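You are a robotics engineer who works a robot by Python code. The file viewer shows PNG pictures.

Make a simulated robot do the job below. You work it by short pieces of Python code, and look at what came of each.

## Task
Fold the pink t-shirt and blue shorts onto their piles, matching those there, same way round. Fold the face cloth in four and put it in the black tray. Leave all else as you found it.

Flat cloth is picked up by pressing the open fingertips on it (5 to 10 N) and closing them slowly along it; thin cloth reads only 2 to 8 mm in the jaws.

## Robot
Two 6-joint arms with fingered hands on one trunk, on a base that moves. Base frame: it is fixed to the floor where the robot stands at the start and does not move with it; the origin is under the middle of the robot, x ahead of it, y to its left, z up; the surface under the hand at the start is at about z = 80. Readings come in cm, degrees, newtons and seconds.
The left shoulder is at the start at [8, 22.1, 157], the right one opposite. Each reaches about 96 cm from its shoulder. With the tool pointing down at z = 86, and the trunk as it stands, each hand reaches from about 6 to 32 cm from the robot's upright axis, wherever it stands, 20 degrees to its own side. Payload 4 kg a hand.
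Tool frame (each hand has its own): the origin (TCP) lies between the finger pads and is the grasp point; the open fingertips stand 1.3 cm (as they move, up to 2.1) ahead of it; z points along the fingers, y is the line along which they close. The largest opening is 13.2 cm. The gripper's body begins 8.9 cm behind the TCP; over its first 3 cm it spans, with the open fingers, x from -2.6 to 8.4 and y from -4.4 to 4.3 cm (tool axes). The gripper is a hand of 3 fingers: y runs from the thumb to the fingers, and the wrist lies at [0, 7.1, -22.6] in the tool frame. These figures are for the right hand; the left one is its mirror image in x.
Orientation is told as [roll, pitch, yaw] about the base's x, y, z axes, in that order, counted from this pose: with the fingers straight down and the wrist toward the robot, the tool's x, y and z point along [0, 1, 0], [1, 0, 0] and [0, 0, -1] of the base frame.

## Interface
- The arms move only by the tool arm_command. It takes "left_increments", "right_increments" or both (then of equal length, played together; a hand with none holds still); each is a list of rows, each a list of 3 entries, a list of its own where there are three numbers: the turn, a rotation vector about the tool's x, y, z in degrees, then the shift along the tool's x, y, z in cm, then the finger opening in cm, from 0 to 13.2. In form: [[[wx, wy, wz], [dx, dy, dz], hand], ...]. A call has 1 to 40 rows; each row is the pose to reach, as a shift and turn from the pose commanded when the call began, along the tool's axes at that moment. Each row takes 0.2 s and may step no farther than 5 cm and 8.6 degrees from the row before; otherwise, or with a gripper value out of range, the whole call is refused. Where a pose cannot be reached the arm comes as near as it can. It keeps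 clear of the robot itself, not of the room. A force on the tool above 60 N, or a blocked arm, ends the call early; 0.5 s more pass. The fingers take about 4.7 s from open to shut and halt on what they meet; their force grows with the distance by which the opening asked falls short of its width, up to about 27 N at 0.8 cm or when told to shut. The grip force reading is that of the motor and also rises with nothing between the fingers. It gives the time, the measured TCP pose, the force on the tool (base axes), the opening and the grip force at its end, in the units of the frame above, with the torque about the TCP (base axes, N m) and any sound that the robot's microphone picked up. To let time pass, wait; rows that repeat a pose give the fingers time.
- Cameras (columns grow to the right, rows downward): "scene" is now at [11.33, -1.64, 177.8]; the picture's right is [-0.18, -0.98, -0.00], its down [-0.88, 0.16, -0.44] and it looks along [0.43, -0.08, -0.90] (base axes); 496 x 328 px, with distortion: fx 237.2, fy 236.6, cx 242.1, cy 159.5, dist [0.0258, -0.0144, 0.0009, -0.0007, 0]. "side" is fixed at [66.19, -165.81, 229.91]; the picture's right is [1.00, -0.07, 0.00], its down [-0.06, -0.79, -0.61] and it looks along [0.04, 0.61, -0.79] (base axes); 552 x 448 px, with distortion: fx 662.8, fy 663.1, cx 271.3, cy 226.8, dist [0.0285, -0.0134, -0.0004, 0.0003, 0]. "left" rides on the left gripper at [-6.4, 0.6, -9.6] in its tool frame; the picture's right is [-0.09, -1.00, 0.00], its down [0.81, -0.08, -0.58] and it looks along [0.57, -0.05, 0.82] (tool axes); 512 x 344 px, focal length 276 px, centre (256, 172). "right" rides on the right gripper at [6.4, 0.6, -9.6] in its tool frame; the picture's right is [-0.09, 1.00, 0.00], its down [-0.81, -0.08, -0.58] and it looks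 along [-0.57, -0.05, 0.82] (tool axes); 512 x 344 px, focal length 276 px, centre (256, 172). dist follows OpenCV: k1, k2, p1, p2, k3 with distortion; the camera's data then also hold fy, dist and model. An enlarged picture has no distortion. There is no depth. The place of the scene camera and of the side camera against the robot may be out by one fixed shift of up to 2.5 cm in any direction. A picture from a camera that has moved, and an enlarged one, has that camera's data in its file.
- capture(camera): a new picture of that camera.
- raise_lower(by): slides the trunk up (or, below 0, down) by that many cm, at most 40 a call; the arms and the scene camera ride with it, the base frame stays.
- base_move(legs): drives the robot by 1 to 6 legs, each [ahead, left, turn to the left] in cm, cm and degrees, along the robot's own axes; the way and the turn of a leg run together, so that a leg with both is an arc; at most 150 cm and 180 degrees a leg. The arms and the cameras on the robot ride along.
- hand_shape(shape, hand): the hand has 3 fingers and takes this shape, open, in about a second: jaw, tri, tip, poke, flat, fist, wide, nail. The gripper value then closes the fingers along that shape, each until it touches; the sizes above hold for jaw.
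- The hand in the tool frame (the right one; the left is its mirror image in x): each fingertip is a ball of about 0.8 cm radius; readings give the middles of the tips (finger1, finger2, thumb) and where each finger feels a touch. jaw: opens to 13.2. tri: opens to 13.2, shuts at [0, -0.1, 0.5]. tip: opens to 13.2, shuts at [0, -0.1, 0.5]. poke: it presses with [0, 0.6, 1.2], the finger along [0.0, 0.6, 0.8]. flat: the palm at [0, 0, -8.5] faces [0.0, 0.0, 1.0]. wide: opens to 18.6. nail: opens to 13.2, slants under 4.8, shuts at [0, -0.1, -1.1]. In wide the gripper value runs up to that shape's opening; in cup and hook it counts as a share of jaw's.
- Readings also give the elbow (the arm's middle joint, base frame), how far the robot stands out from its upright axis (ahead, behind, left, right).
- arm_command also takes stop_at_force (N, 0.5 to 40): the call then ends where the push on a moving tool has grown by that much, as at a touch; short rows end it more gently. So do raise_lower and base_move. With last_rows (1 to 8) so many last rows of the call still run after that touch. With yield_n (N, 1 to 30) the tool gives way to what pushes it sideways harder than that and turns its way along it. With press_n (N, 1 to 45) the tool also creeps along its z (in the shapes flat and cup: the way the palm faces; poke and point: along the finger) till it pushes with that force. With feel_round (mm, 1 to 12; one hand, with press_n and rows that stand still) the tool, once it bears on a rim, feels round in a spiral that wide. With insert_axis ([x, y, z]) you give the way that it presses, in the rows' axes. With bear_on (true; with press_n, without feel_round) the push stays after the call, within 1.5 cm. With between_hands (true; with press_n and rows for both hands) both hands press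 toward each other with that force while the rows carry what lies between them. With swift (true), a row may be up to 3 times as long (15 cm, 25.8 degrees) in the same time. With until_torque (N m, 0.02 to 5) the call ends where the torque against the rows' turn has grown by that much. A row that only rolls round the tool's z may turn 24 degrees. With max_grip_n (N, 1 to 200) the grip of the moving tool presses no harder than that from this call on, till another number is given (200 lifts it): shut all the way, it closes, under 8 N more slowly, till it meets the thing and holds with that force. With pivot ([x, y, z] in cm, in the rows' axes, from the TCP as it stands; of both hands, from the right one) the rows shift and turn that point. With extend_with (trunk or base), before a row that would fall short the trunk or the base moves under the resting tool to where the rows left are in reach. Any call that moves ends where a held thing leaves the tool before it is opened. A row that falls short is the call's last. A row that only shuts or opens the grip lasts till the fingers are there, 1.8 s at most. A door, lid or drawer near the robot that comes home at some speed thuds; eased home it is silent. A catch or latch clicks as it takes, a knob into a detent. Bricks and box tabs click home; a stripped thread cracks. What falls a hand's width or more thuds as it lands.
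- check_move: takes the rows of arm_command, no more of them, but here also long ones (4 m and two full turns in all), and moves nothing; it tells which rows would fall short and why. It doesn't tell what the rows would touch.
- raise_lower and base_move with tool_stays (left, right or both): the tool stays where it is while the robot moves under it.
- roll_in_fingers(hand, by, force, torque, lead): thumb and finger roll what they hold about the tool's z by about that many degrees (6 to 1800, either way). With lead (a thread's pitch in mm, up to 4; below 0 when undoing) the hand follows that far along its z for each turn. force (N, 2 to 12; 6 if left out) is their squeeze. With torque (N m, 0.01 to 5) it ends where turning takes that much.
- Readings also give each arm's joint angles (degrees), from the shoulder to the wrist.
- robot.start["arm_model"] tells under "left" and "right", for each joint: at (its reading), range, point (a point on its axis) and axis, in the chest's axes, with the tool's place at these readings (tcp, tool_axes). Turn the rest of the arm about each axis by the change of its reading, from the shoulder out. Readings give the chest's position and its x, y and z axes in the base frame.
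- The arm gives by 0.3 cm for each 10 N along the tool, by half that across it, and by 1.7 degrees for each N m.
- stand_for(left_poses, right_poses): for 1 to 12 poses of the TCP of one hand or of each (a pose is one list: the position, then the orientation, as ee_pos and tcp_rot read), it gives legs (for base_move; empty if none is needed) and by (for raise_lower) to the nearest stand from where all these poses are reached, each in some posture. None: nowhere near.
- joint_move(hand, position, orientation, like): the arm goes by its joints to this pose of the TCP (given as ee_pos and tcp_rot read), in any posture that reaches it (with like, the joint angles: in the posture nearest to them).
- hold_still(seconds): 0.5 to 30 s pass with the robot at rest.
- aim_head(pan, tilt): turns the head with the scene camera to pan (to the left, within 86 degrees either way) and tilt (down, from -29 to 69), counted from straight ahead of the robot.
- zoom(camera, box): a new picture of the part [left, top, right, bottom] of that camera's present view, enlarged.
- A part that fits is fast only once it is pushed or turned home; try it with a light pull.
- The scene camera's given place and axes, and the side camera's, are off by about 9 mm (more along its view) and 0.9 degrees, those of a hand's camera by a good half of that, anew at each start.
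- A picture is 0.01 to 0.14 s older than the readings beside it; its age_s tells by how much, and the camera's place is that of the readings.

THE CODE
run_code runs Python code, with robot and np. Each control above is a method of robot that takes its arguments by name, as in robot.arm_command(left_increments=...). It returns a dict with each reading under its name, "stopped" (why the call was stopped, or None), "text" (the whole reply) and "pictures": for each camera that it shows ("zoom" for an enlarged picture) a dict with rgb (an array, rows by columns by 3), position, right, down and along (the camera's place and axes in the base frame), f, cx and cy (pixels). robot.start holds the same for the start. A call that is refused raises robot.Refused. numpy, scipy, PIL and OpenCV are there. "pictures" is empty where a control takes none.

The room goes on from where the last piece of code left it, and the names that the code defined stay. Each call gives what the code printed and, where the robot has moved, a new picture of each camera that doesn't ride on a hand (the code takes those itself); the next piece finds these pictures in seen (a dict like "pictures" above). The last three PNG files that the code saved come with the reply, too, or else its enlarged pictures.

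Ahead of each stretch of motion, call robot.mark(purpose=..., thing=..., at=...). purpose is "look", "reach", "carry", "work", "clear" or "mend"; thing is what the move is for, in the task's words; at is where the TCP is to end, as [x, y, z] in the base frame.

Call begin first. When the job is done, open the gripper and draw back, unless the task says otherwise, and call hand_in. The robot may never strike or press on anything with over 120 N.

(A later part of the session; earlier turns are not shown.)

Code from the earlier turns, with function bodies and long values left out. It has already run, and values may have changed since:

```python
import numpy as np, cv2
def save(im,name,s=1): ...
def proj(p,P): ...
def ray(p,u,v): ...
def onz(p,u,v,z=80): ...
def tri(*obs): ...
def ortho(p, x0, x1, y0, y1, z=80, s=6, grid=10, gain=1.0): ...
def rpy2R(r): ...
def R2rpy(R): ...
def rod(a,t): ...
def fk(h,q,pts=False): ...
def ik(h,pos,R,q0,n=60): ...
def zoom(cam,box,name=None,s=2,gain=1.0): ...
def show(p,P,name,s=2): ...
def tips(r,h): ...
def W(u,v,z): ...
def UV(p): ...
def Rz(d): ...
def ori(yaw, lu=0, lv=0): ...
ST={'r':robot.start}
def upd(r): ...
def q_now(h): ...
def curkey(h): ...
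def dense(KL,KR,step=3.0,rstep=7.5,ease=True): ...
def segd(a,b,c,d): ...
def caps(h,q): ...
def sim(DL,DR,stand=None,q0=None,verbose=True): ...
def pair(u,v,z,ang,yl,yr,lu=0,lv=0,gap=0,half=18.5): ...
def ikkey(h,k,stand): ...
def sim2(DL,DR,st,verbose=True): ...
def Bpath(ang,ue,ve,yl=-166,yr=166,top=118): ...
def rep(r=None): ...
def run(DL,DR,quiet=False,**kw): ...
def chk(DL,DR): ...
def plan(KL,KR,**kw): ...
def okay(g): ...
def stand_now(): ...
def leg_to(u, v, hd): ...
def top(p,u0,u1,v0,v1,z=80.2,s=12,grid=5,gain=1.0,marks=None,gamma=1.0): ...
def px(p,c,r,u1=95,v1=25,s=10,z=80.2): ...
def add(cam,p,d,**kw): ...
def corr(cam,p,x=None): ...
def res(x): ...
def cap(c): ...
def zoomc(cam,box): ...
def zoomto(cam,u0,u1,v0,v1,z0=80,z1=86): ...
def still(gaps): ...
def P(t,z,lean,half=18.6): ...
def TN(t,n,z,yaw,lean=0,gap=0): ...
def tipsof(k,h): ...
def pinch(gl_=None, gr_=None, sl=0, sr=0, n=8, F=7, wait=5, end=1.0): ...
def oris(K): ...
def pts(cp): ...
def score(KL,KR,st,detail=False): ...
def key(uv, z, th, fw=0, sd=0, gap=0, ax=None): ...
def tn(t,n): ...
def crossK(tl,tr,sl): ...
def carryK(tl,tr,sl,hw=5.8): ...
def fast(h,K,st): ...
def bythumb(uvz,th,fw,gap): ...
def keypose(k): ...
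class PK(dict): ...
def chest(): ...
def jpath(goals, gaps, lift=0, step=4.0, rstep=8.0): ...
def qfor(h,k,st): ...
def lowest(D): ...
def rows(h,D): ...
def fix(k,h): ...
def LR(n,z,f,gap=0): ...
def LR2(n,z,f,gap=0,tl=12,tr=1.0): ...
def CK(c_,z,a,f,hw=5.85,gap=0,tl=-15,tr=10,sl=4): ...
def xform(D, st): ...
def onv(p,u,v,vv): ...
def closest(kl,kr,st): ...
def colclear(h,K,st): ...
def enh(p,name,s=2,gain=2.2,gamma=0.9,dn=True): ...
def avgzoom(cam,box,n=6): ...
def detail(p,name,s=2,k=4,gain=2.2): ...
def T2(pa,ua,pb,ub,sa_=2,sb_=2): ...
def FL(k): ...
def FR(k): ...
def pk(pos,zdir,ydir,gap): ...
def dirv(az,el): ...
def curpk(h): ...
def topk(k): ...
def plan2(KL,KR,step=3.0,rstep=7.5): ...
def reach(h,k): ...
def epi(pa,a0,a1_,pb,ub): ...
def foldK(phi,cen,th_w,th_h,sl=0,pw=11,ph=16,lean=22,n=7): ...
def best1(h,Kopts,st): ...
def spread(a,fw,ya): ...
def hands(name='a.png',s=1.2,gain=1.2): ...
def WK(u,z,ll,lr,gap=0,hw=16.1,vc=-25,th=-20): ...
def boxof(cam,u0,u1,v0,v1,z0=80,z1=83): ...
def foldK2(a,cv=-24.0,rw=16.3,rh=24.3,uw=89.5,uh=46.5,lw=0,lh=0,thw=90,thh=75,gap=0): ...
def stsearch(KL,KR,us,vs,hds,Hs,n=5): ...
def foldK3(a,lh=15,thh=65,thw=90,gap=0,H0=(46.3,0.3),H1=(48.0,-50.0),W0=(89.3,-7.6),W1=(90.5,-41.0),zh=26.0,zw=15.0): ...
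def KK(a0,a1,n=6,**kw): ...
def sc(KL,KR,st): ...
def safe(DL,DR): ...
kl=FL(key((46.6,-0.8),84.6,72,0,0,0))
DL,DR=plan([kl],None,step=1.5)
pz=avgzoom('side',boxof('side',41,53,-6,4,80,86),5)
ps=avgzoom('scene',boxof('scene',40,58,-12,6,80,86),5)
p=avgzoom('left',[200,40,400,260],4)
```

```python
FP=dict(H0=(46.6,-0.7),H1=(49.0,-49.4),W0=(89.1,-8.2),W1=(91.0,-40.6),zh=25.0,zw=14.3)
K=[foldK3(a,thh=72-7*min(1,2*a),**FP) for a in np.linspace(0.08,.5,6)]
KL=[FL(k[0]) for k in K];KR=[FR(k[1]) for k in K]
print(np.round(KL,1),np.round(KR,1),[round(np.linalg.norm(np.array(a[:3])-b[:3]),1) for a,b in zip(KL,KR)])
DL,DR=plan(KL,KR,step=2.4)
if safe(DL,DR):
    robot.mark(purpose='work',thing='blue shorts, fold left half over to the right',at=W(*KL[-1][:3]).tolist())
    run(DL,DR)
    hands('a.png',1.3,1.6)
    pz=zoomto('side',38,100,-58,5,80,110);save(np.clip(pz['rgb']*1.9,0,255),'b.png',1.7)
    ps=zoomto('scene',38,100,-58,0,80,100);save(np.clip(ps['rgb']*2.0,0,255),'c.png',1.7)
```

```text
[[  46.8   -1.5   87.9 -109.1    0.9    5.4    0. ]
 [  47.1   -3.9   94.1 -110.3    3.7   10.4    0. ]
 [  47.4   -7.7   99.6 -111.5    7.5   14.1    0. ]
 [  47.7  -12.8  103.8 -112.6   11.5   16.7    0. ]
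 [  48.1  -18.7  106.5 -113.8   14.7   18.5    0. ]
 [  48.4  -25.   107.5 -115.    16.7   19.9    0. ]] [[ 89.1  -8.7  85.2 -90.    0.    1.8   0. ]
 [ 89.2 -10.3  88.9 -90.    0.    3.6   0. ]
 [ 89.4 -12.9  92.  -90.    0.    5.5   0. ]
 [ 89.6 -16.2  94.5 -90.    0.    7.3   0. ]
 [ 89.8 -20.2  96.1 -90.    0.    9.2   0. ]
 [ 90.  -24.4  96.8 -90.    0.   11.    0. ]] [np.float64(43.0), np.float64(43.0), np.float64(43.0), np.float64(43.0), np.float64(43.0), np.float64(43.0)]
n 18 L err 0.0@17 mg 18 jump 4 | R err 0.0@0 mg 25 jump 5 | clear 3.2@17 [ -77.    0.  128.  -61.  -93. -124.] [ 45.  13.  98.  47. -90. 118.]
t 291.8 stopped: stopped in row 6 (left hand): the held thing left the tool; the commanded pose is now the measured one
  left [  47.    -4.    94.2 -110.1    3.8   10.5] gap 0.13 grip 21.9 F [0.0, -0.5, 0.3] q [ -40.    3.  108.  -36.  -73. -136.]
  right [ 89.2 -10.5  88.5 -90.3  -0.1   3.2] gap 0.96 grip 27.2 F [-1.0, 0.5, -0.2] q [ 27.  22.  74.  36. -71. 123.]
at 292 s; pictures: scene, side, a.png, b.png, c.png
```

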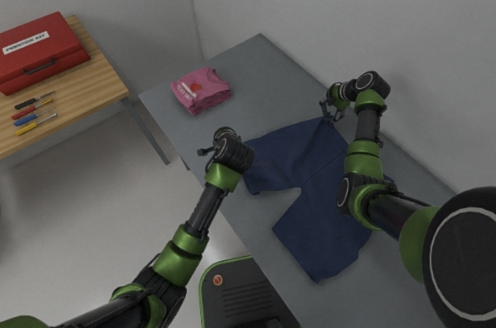

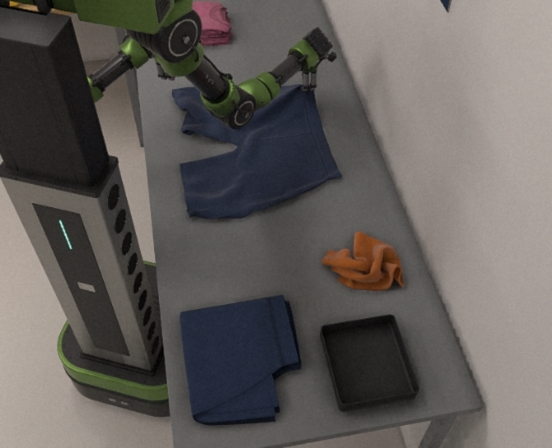

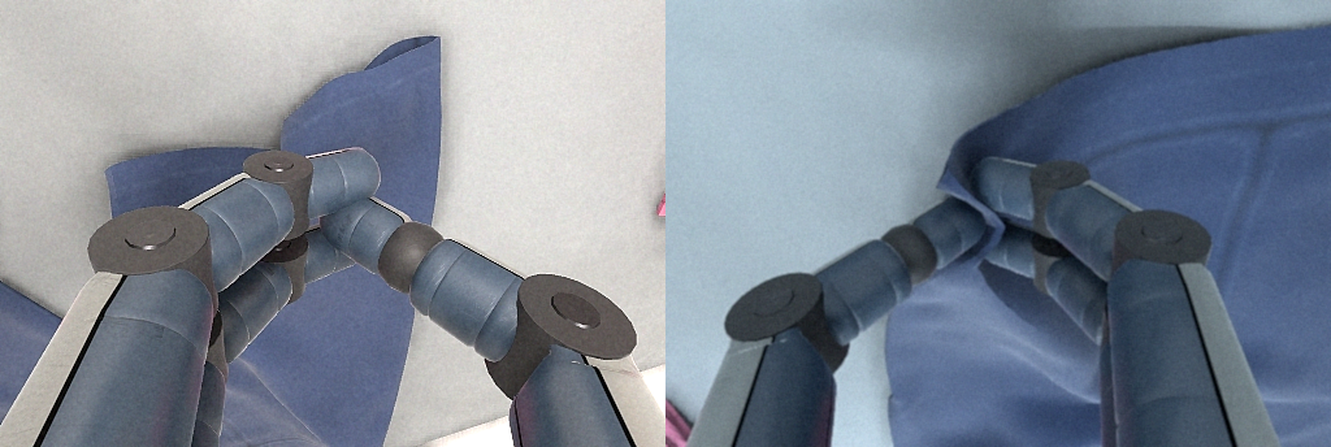

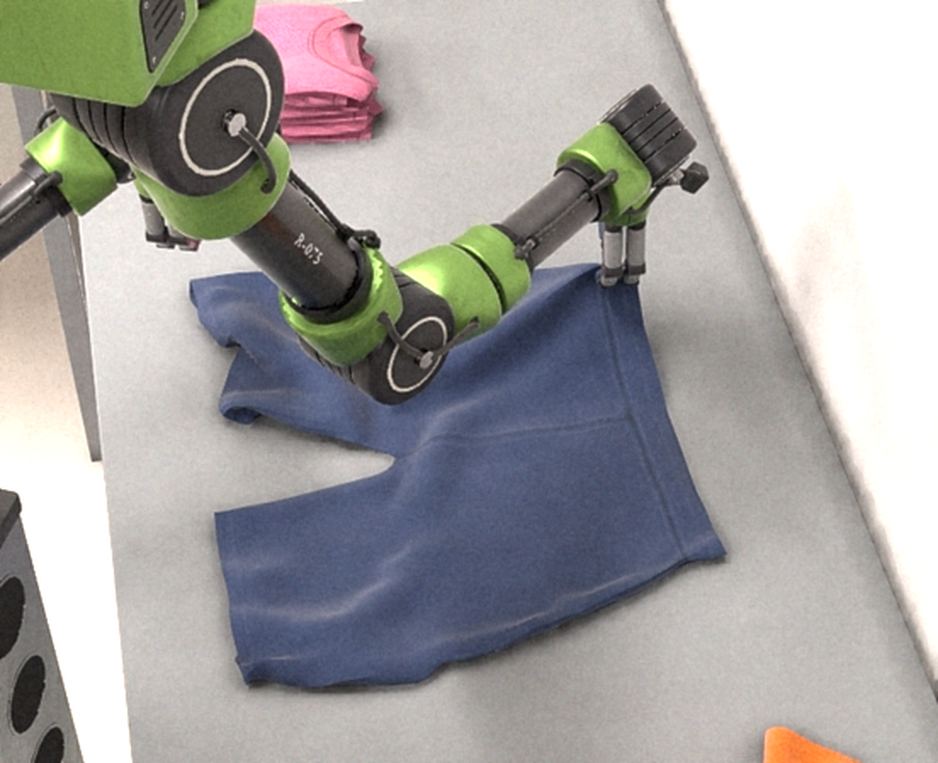

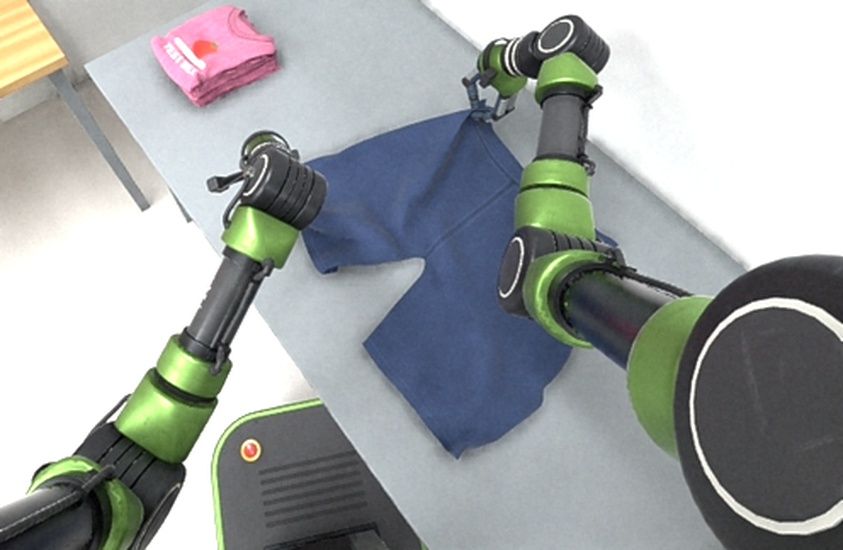

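```python
pl=cap('left')
save(top(pl,42,64,-22,10,z=80.8,s=28,gain=1.8,grid=2),'a.png')
p=avgzoom('left',[190,10,390,200],4)
save(np.clip(p['rgb']*1.9,0,255),'b.png',1.8)
pz=avgzoom('side',boxof('side',42,64,-22,10),4)
save(top(pz,42,64,-22,10,z=80.8,s=28,gain=2.0,grid=2),'c.png')
```

```text
at 292 s; pictures: a.png, b.png, c.png
```

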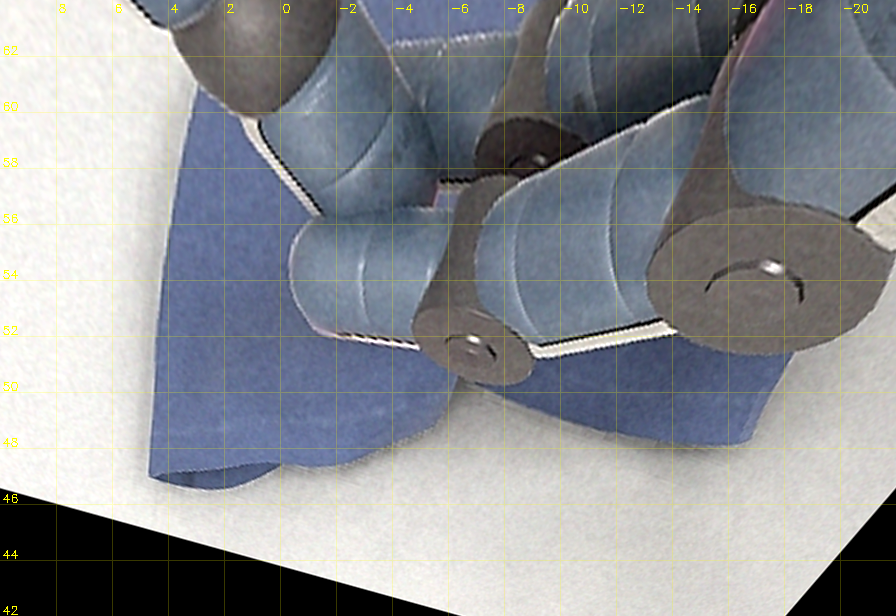

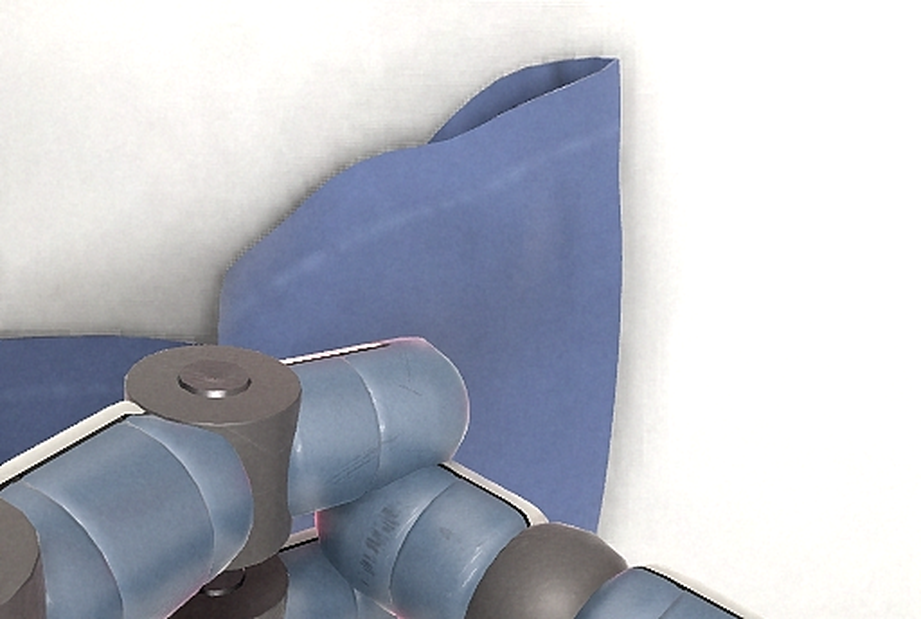

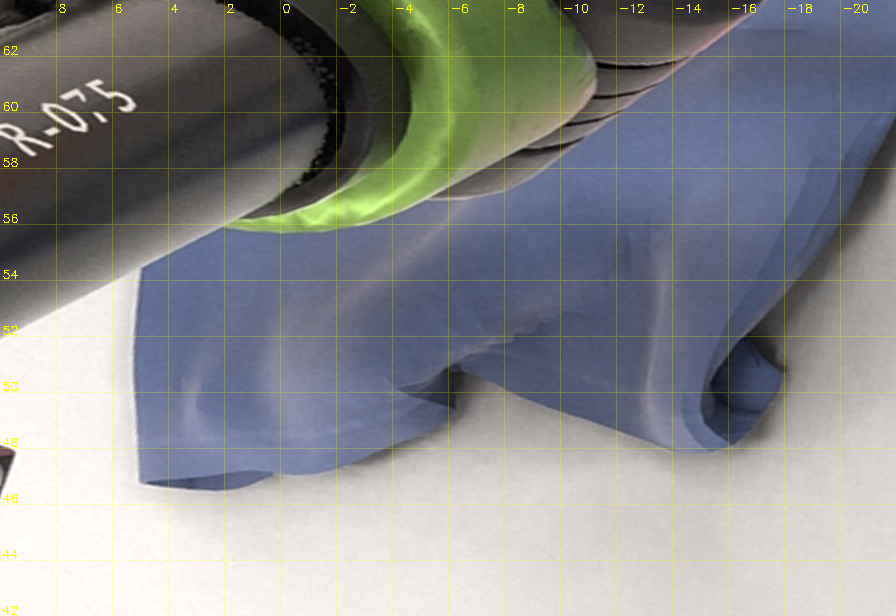

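```python
kl1=FL(key((49.2,0.4),86.5,78,2,0,3.3));kl2=FL(key((49.8,1.2),82.3,80,0,0,3.4))
DL,DR=plan([kl1,kl2],None,step=2.6)
print(tipsof(kl2,'left').round(1))
if safe(DL,DR):
    robot.mark(purpose='mend',thing='blue shorts, pinch the slipped hem corner again',at=W(*kl2[:3]).tolist())
    run(DL,DR)
    pl=cap('left');save(np.clip(pl['rgb']*1.7,0,255),'a.png',1.6)
    save(top(pl,42,56,-6,10,z=80.7,s=40,gain=1.8,grid=2,marks=tipsof(kl2,'left')),'b.png')
```

```text
[[50.5 -1.5 81.8]
 [48.2 -1.1 81.8]
 [50.2  3.7 81.8]]
n 9 L err 0.0@7 mg 37 jump 5 | R err 0.0@0 mg 99 jump 0 | clear 17.4@0 [ -33.   16.   73.  -32.  -64. -124.] [ 27.  22.  74.  36. -71. 123.]
t 294.2 stopped: None
  left [ 49.8   1.2  82.3 -99.9   0.1  -0.1] gap 3.33 grip 0.1 F [-0.7, -0.1, 0.9] q [ -33.   16.   74.  -32.  -65. -124.]
  right [ 89.2 -10.5  88.4 -90.3  -0.1   3.2] gap 0.96 grip 26.9 F [-1.2, 0.3, 0.3] q [ 27.  22.  74.  36. -71. 123.]
at 294 s; pictures: scene, side, a.png, b.png
```

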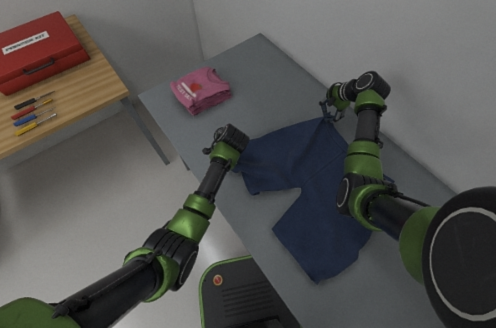

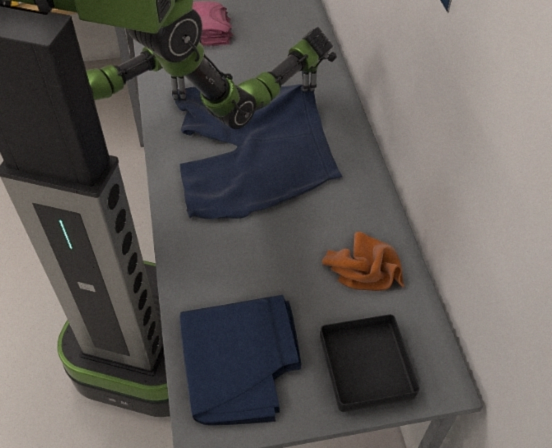

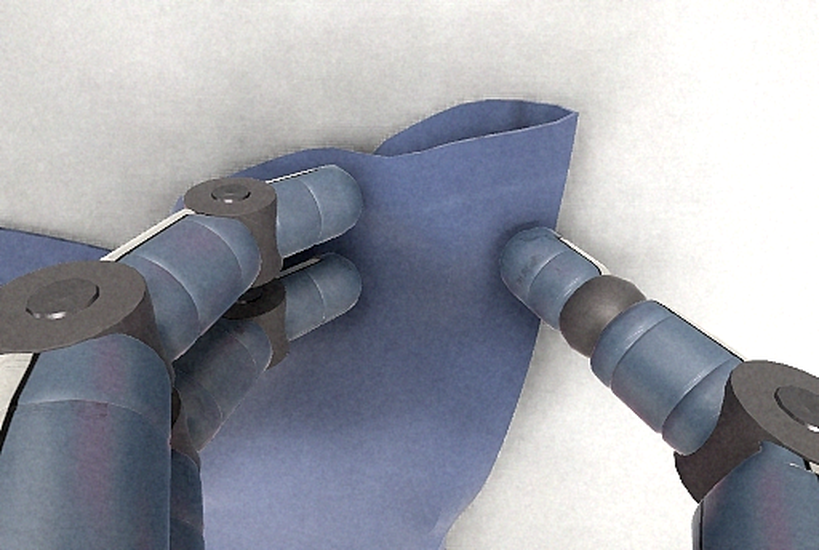

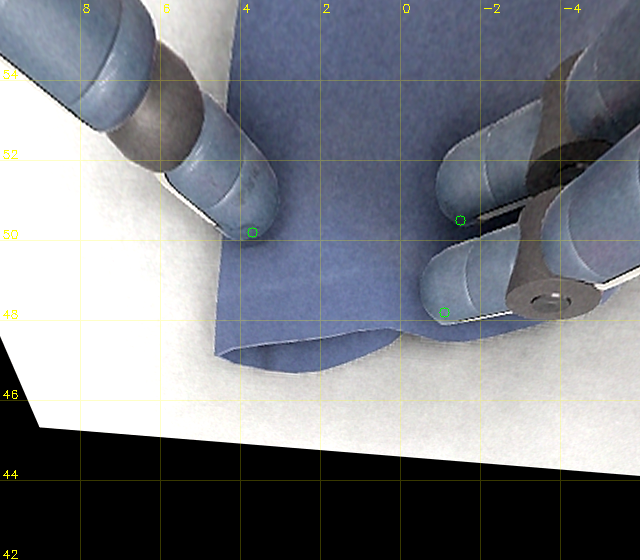

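```python
robot.mark(purpose='mend',thing='blue shorts, pinch the hem corner',at=W(49.9,1.9,81.4).tolist())
r=pinch(3.4,None,-0.5,0,n=8,F=7.5,wait=5,end=0.6)
pl=cap('left');save(np.clip(pl['rgb']*1.7,0,255),'a.png',2)
print([l for l in ST['r']['text'].split('\n') if 'touch' in l or 'fingertips' in l])
```

```text
t 297.1 stopped: None
  left [ 50.    1.9  81.5 -99.9   0.2  -0. ] gap 0.96 grip 26.9 F [-1.3, -1.7, 8.3] q [ -32.   17.   71.  -32.  -63. -123.]
  right [ 89.2 -10.5  88.5 -90.2  -0.1   3.2] gap 0.96 grip 26.6 F [-0.6, 0.3, 0.1] q [ 27.  22.  74.  36. -71. 123.]
['left_fingertips: [[-1.2, 0.84, 0.3], [1.14, 0.79, 0.28], [0.02, -0.32, -0.16]]', 'right_fingertips: [[1.18, 0.66, 0.29], [-1.18, 0.62, 0.17], [0.01, -0.56, -0.01]]']
at 297 s; pictures: scene, side, a.png
```

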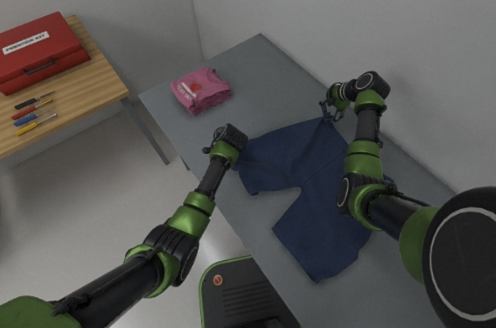

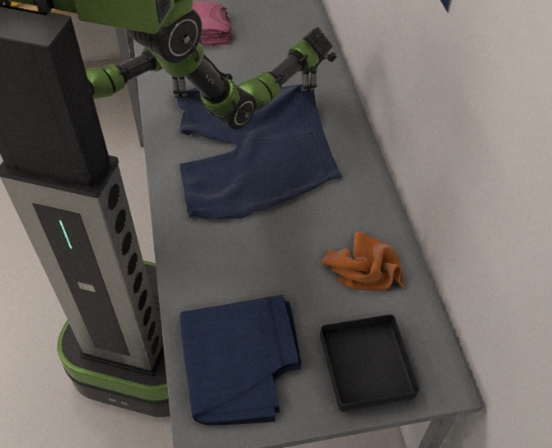

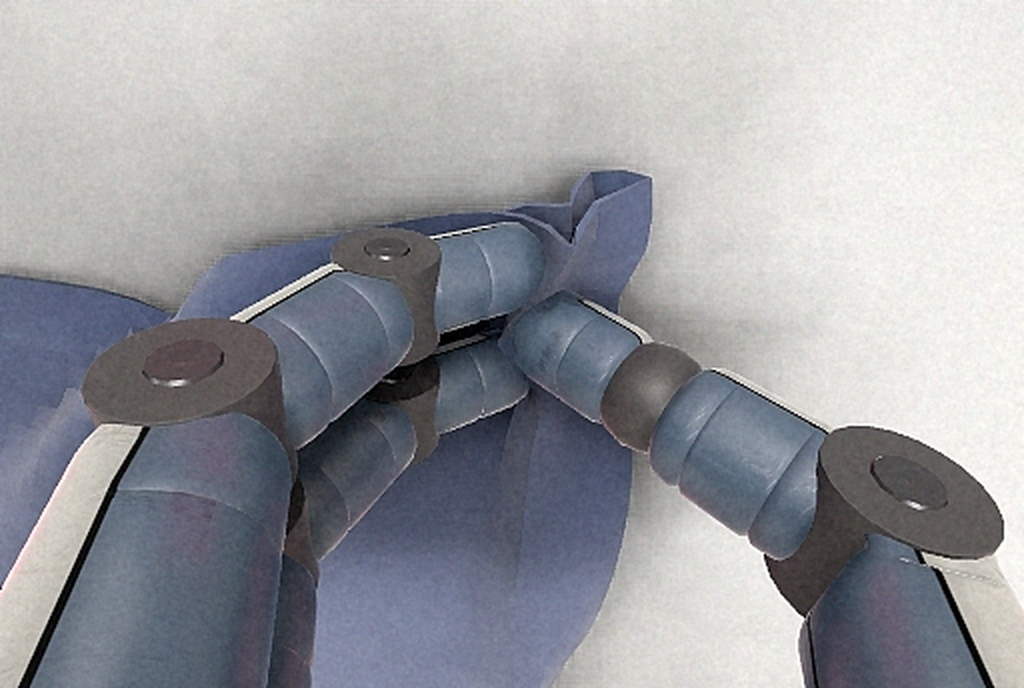

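```python
FP=dict(H0=(47.0,-0.7),H1=(49.2,-49.4),W0=(89.1,-8.2),W1=(91.0,-40.6),zh=25.0,zw=14.3)
aa=np.linspace(0.164,.5,5)
K=[foldK3(a,thh=77-12*min(1,2*a),**FP) for a in aa]
KL=[FL(key((49.2,0.6),86.5,78,4,0,0))]+[FL(k[0]) for k in K];KR=[FR(key((89.2,-10.5),88.6,90,3.3,0,0))]+[FR(k[1]) for k in K]
KR[1][1]=-10.9;KR[1][2]=89.4
print([round(np.linalg.norm(np.array(a[:3])-b[:3]),1) for a,b in zip(KL,KR)])
DL,DR=plan(KL,KR,step=2.2)
if safe(DL,DR):
    robot.mark(purpose='work',thing='blue shorts, fold left half over to the right',at=W(*KL[-1][:3]).tolist())
    run(DL,DR)
    hands('a.png',1.3,1.6)
    pz=zoomto('side',38,100,-58,5,80,110);save(np.clip(pz['rgb']*1.9,0,255),'b.png',1.7)
    ps=zoomto('scene',38,100,-58,0,80,100);save(np.clip(ps['rgb']*2.0,0,255),'c.png',1.7)
```

```text
[np.float64(41.6), np.float64(42.6), np.float64(42.6), np.float64(42.7), np.float64(42.7), np.float64(42.7)]
n 21 L err 0.0@20 mg 19 jump 6 | R err 0.0@19 mg 25 jump 3 | clear 3.0@20 [ -77.    0.  128.  -61.  -93. -124.] [ 45.  13.  99.  47. -90. 119.]
t 301.8 stopped: None
  left [  48.7  -25.1  107.2 -114.9   16.2   19.9] gap 0.83 grip 27.3 F [0.5, -0.9, -1.0] q [ -78.    0.  128.  -61.  -94. -124.]
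  right [ 90.1 -24.4  96.8 -90.3  -0.   10.8] gap 0.96 grip 26.8 F [-1.4, 1.0, -0.6] q [ 45.  13. 100.  47. -90. 119.]
at 302 s; pictures: scene, side, a.png, b.png, c.png
```

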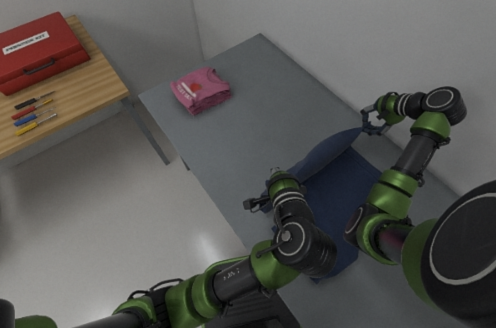

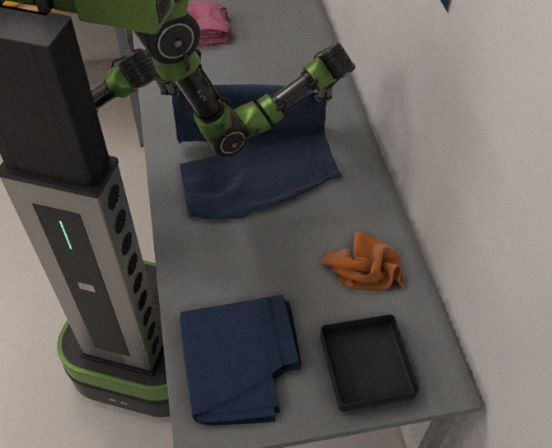

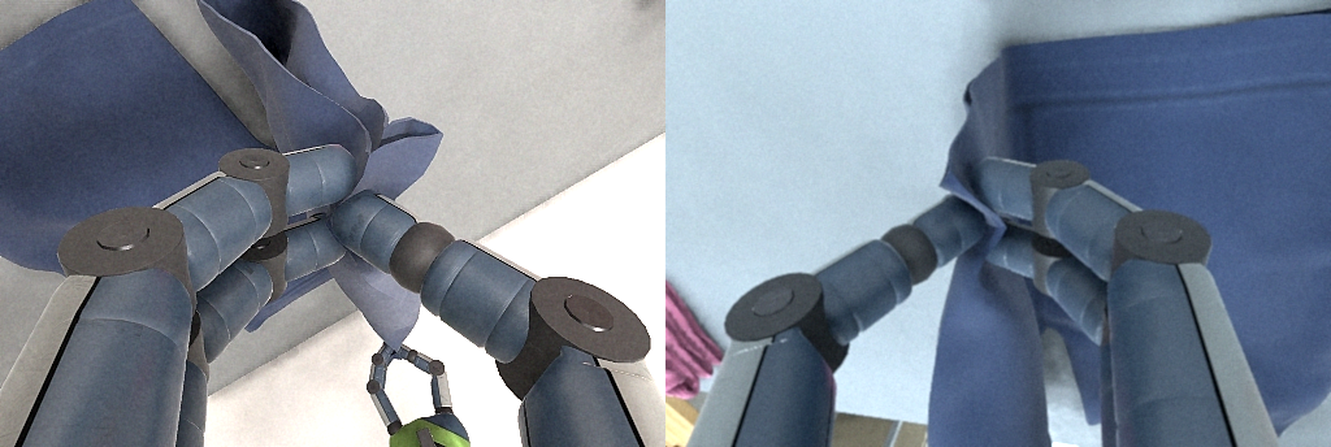

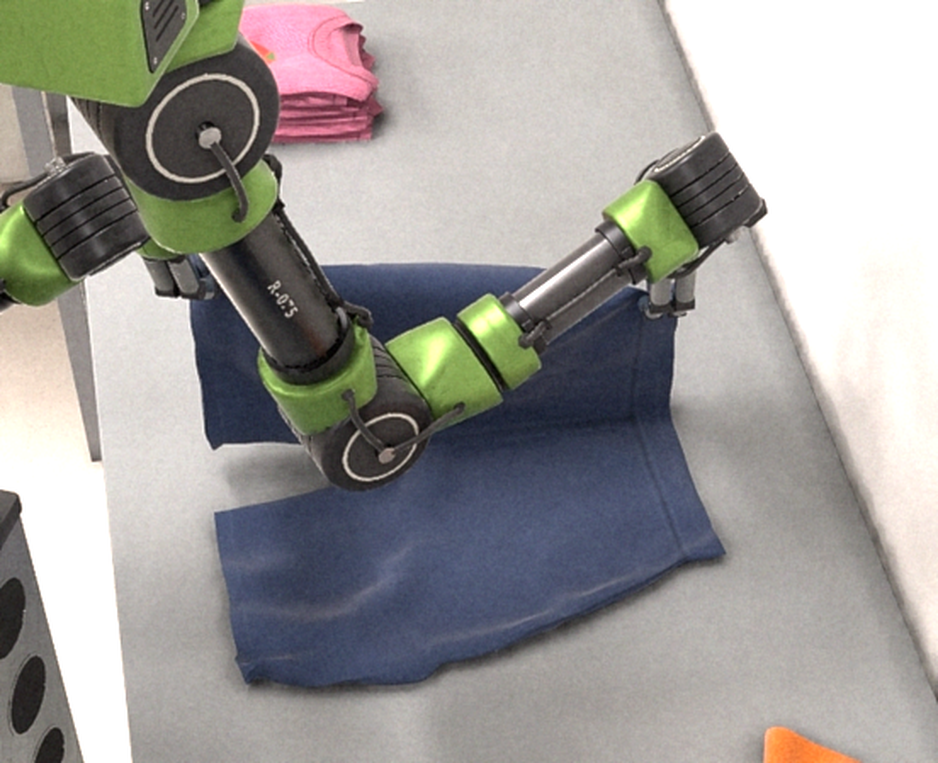

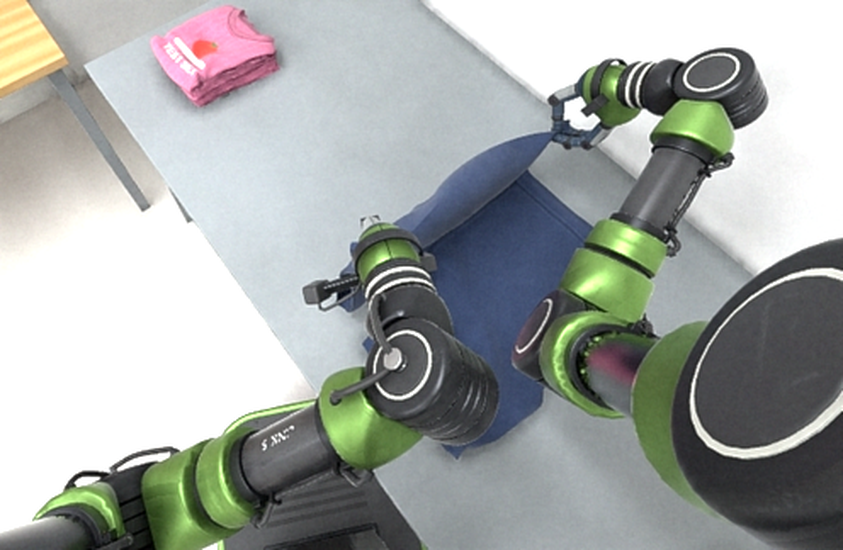

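```python
s=stand_now();B=(23.5,-73,s[2],s[3])
leg=leg_to(*B[:3]);print(leg)
k5=foldK3(.5,thh=65,**FP)
print([sc(np.array([k5[0]]*2),np.array([k5[1]]*2),(23.5,v,s[2],144)) for v in (-50,-56,-62,-68,-73)], sc(*KK(.5,1,thh=65,**FP),B))
robot.mark(purpose='work',thing='blue shorts, fold left half over to the right',at=W(49.2,-49.4,83.5).tolist())
r=upd(robot.base_move(legs=[leg],tool_stays='both'));rep();print(stand_now().round(1))
hands('a.png',1.3,1.6)
pz=zoomto('side',38,100,-58,5,80,110);save(np.clip(pz['rgb']*1.9,0,255),'b.png',1.7)
ps=zoomto('scene',38,100,-58,-10,80,100);save(np.clip(ps['rgb']*2.0,0,255),'c.png',1.7)
```

```text
[-22.494246214302315, -11.116892501801294, 0.0]
[np.float64(13.3), np.float64(18.5), np.float64(19.7), np.float64(22.5), np.float64(25.6)] 13.6
t 307.7 stopped: None
  left [  48.9  -25.2  107.1 -115.    16.4   20. ] gap 0.83 grip 26.7 F [-0.4, -1.2, -1.7] q [ -36.    5.  123.  -32.  -69. -146.]
  right [ 90.3 -24.6  96.8 -90.2   0.1  11.1] gap 0.96 grip 27.5 F [-1.0, 0.3, -0.2] q [ 21.  33.  68.  38. -66. 129.]
[ 24.2 -73.1  64.  144. ]
at 308 s; pictures: scene, side, a.png, b.png, c.png
```

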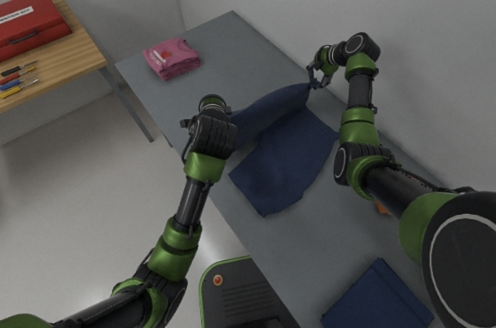

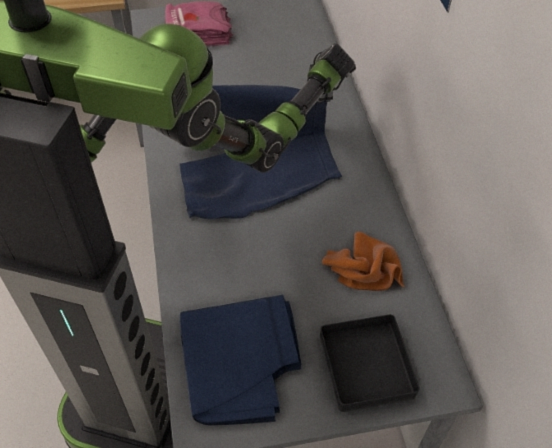

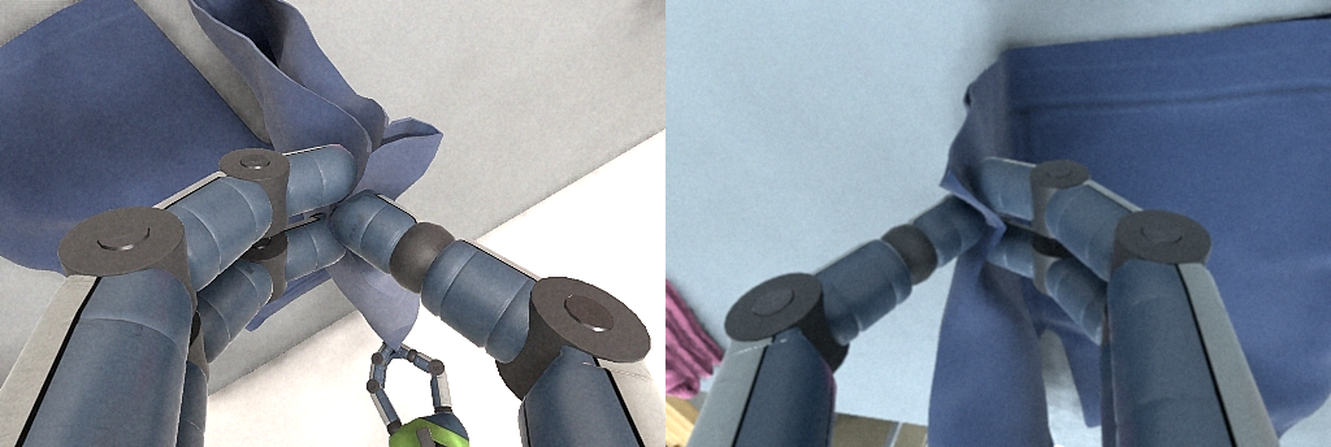

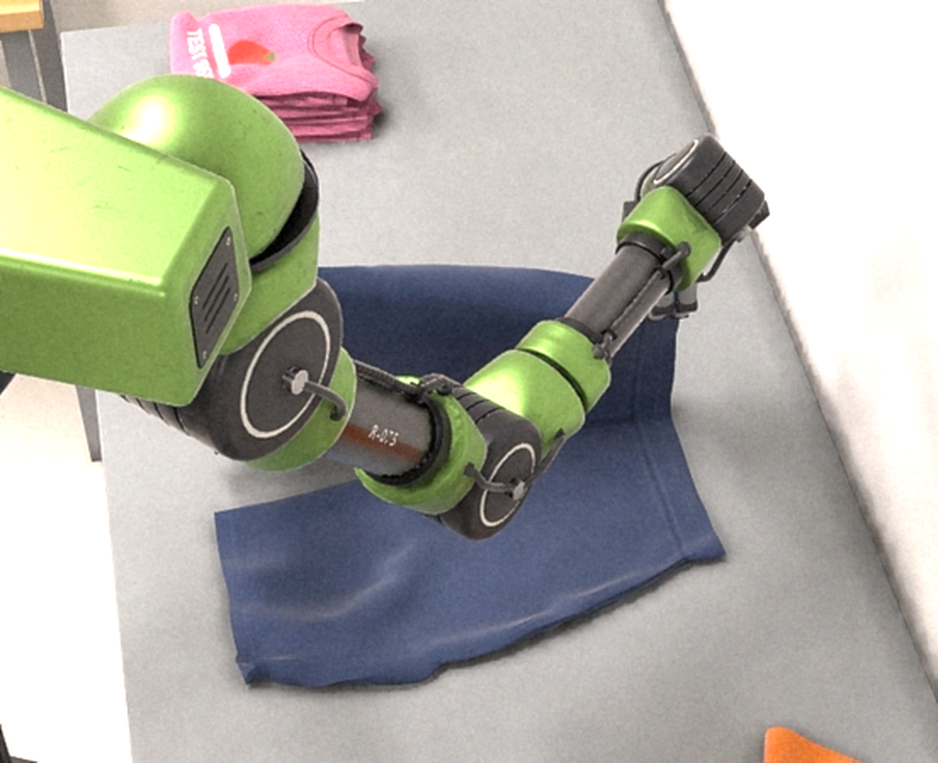

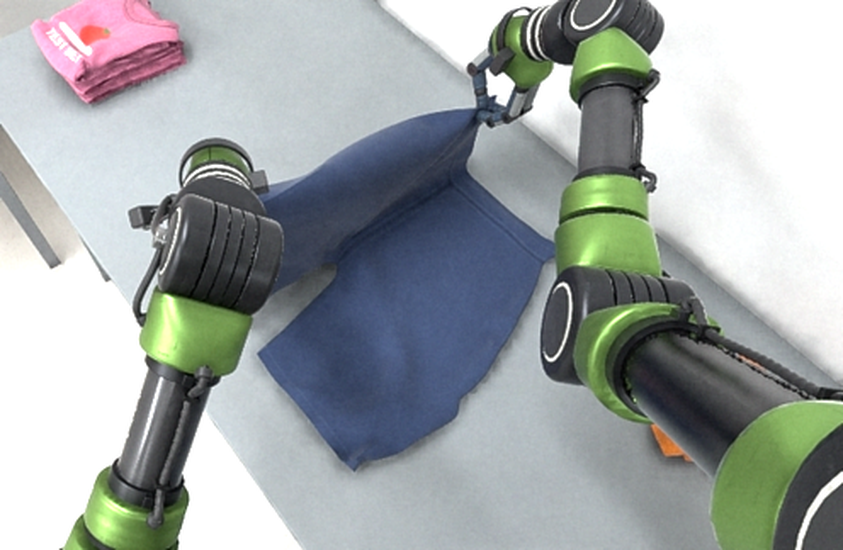

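```python
aa=[.56,.66,.76,.86,.95,1.0]
hv=[(48.3,-27.5,103.0),(48.3,-33,99.3),(48.4,-39,94.6),(48.7,-44.5,89.3),(49.1,-48.3,85.3),(49.3,-49.6,83.5)]
KL=[];KR=[]
for a,h in zip(aa,hv):
    l,r_=foldK3(a,thh=65,**FP);l=list(l);l[:3]=h;KL.append(FL(l));KR.append(FR(r_))
print([round(np.linalg.norm(np.array(a[:3])-b[:3]),1) for a,b in zip(KL,KR)])
DL,DR=plan(KL,KR,step=2.4)
if safe(DL,DR):
    run(DL,DR)
    hands('a.png',1.3,1.6)
    pz=zoomto('side',38,100,-58,-15,80,90);save(np.clip(pz['rgb']*1.9,0,255),'b.png',1.7)
    ps=zoomto('scene',38,100,-58,-15,80,90);save(np.clip(ps['rgb']*2.0,0,255),'c.png',1.7)
```

```text
[np.float64(42.4), np.float64(42.4), np.float64(42.5), np.float64(42.6), np.float64(42.6), np.float64(42.7)]
n 17 L err 0.0@2 mg 26 jump 4 | R err 0.0@1 mg 44 jump 4 | clear 4.2@16 [ -75.    2.   86.  -60.  -83. -103.] [ 39.  16.  67.  62. -65.  96.]
t 312.4 stopped: None
  left [  49.3  -49.6   83.6 -115.3   -0.    22. ] gap 0.83 grip 27.0 F [0.5, 0.4, 0.4] q [ -76.    2.   87.  -60.  -84. -103.]
  right [ 91.  -40.6  83.5 -89.8   0.   21.7] gap 0.96 grip 27.1 F [-1.2, 0.3, 0.1] q [ 39.  16.  69.  61. -66.  97.]
at 313 s; pictures: scene, side, a.png, b.png, c.png
```

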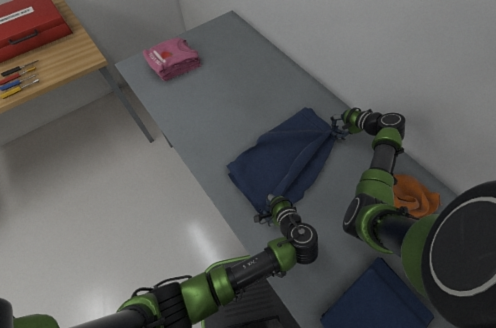

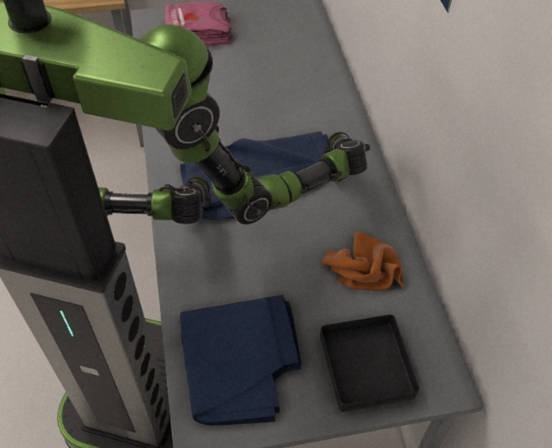

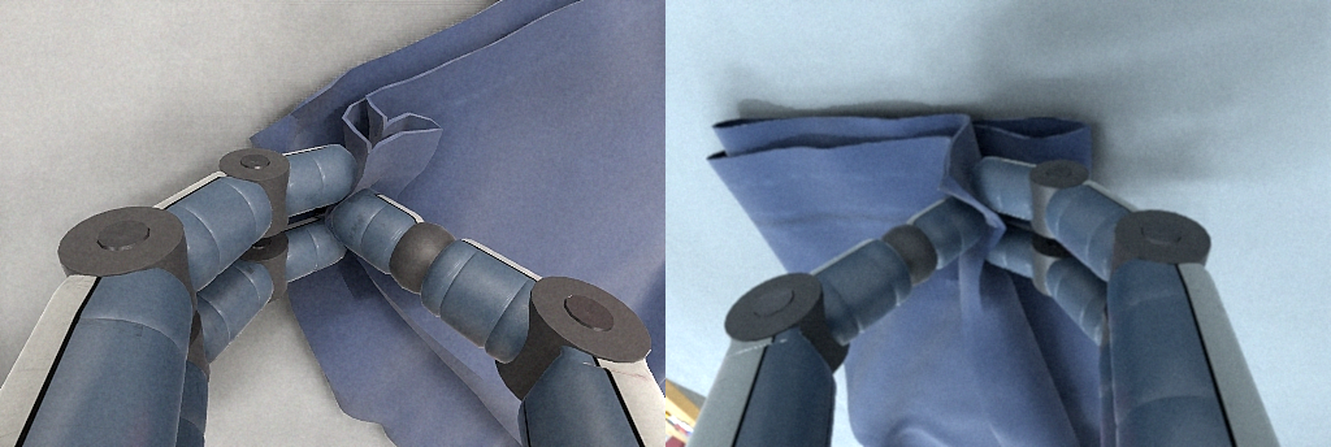

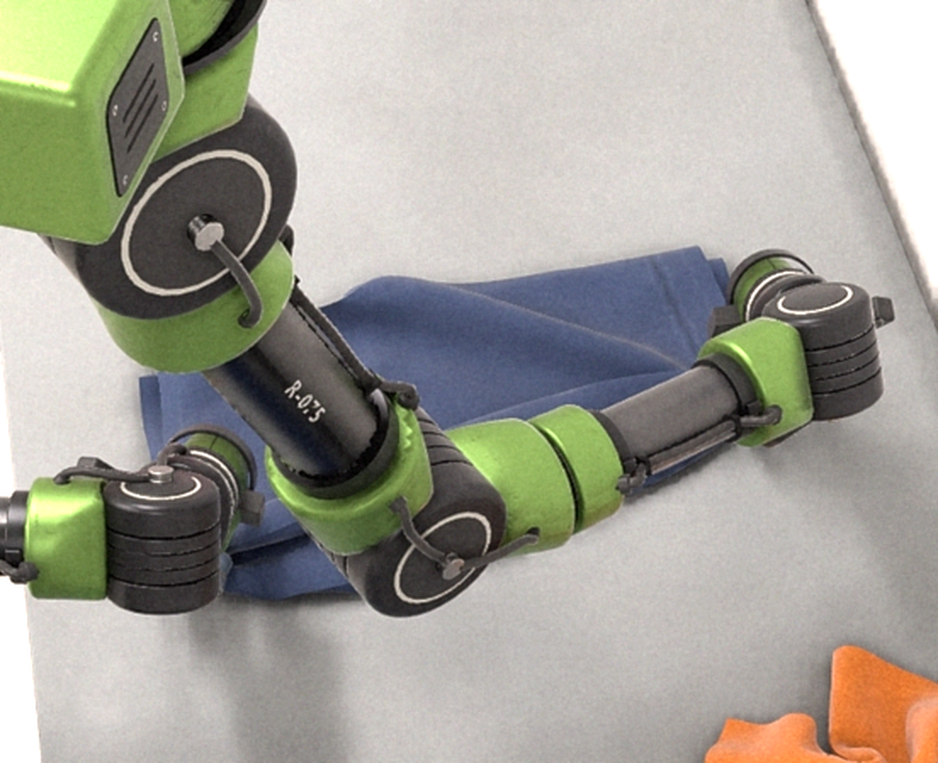

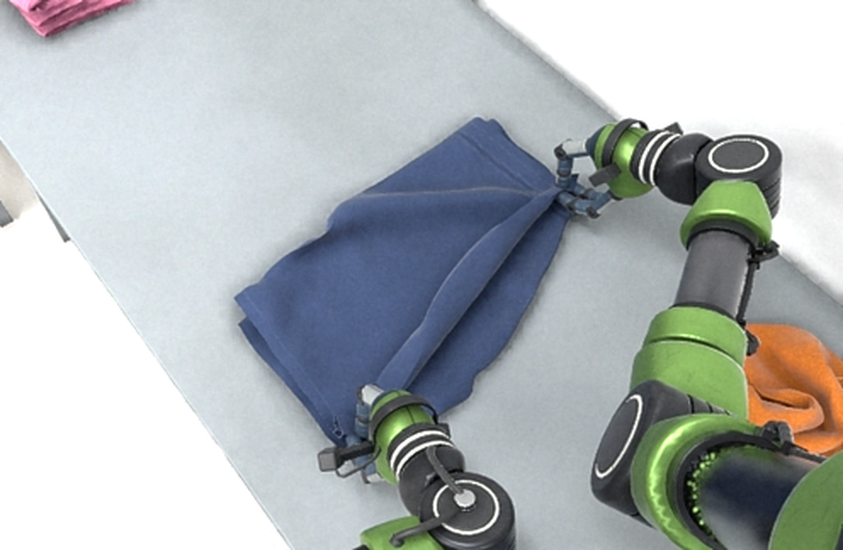

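```python
ps=avgzoom('scene',boxof('scene',40,98,-58,-16),5)
save(top(ps,40,98,-58,-16,z=81.2,s=16,gain=2.2,grid=5),'a.png')
pl=cap('left');pr=cap('right')
save(np.hstack([top(pl,42,66,-56,-24,z=81.2,s=22,gain=1.8,grid=2),top(pr,74,98,-52,-20,z=81.2,s=22,gain=1.8,grid=2)]),'b.png')
detail(ps,'c.png',2)
```

```text
at 313 s; pictures: a.png, b.png, c.png
```

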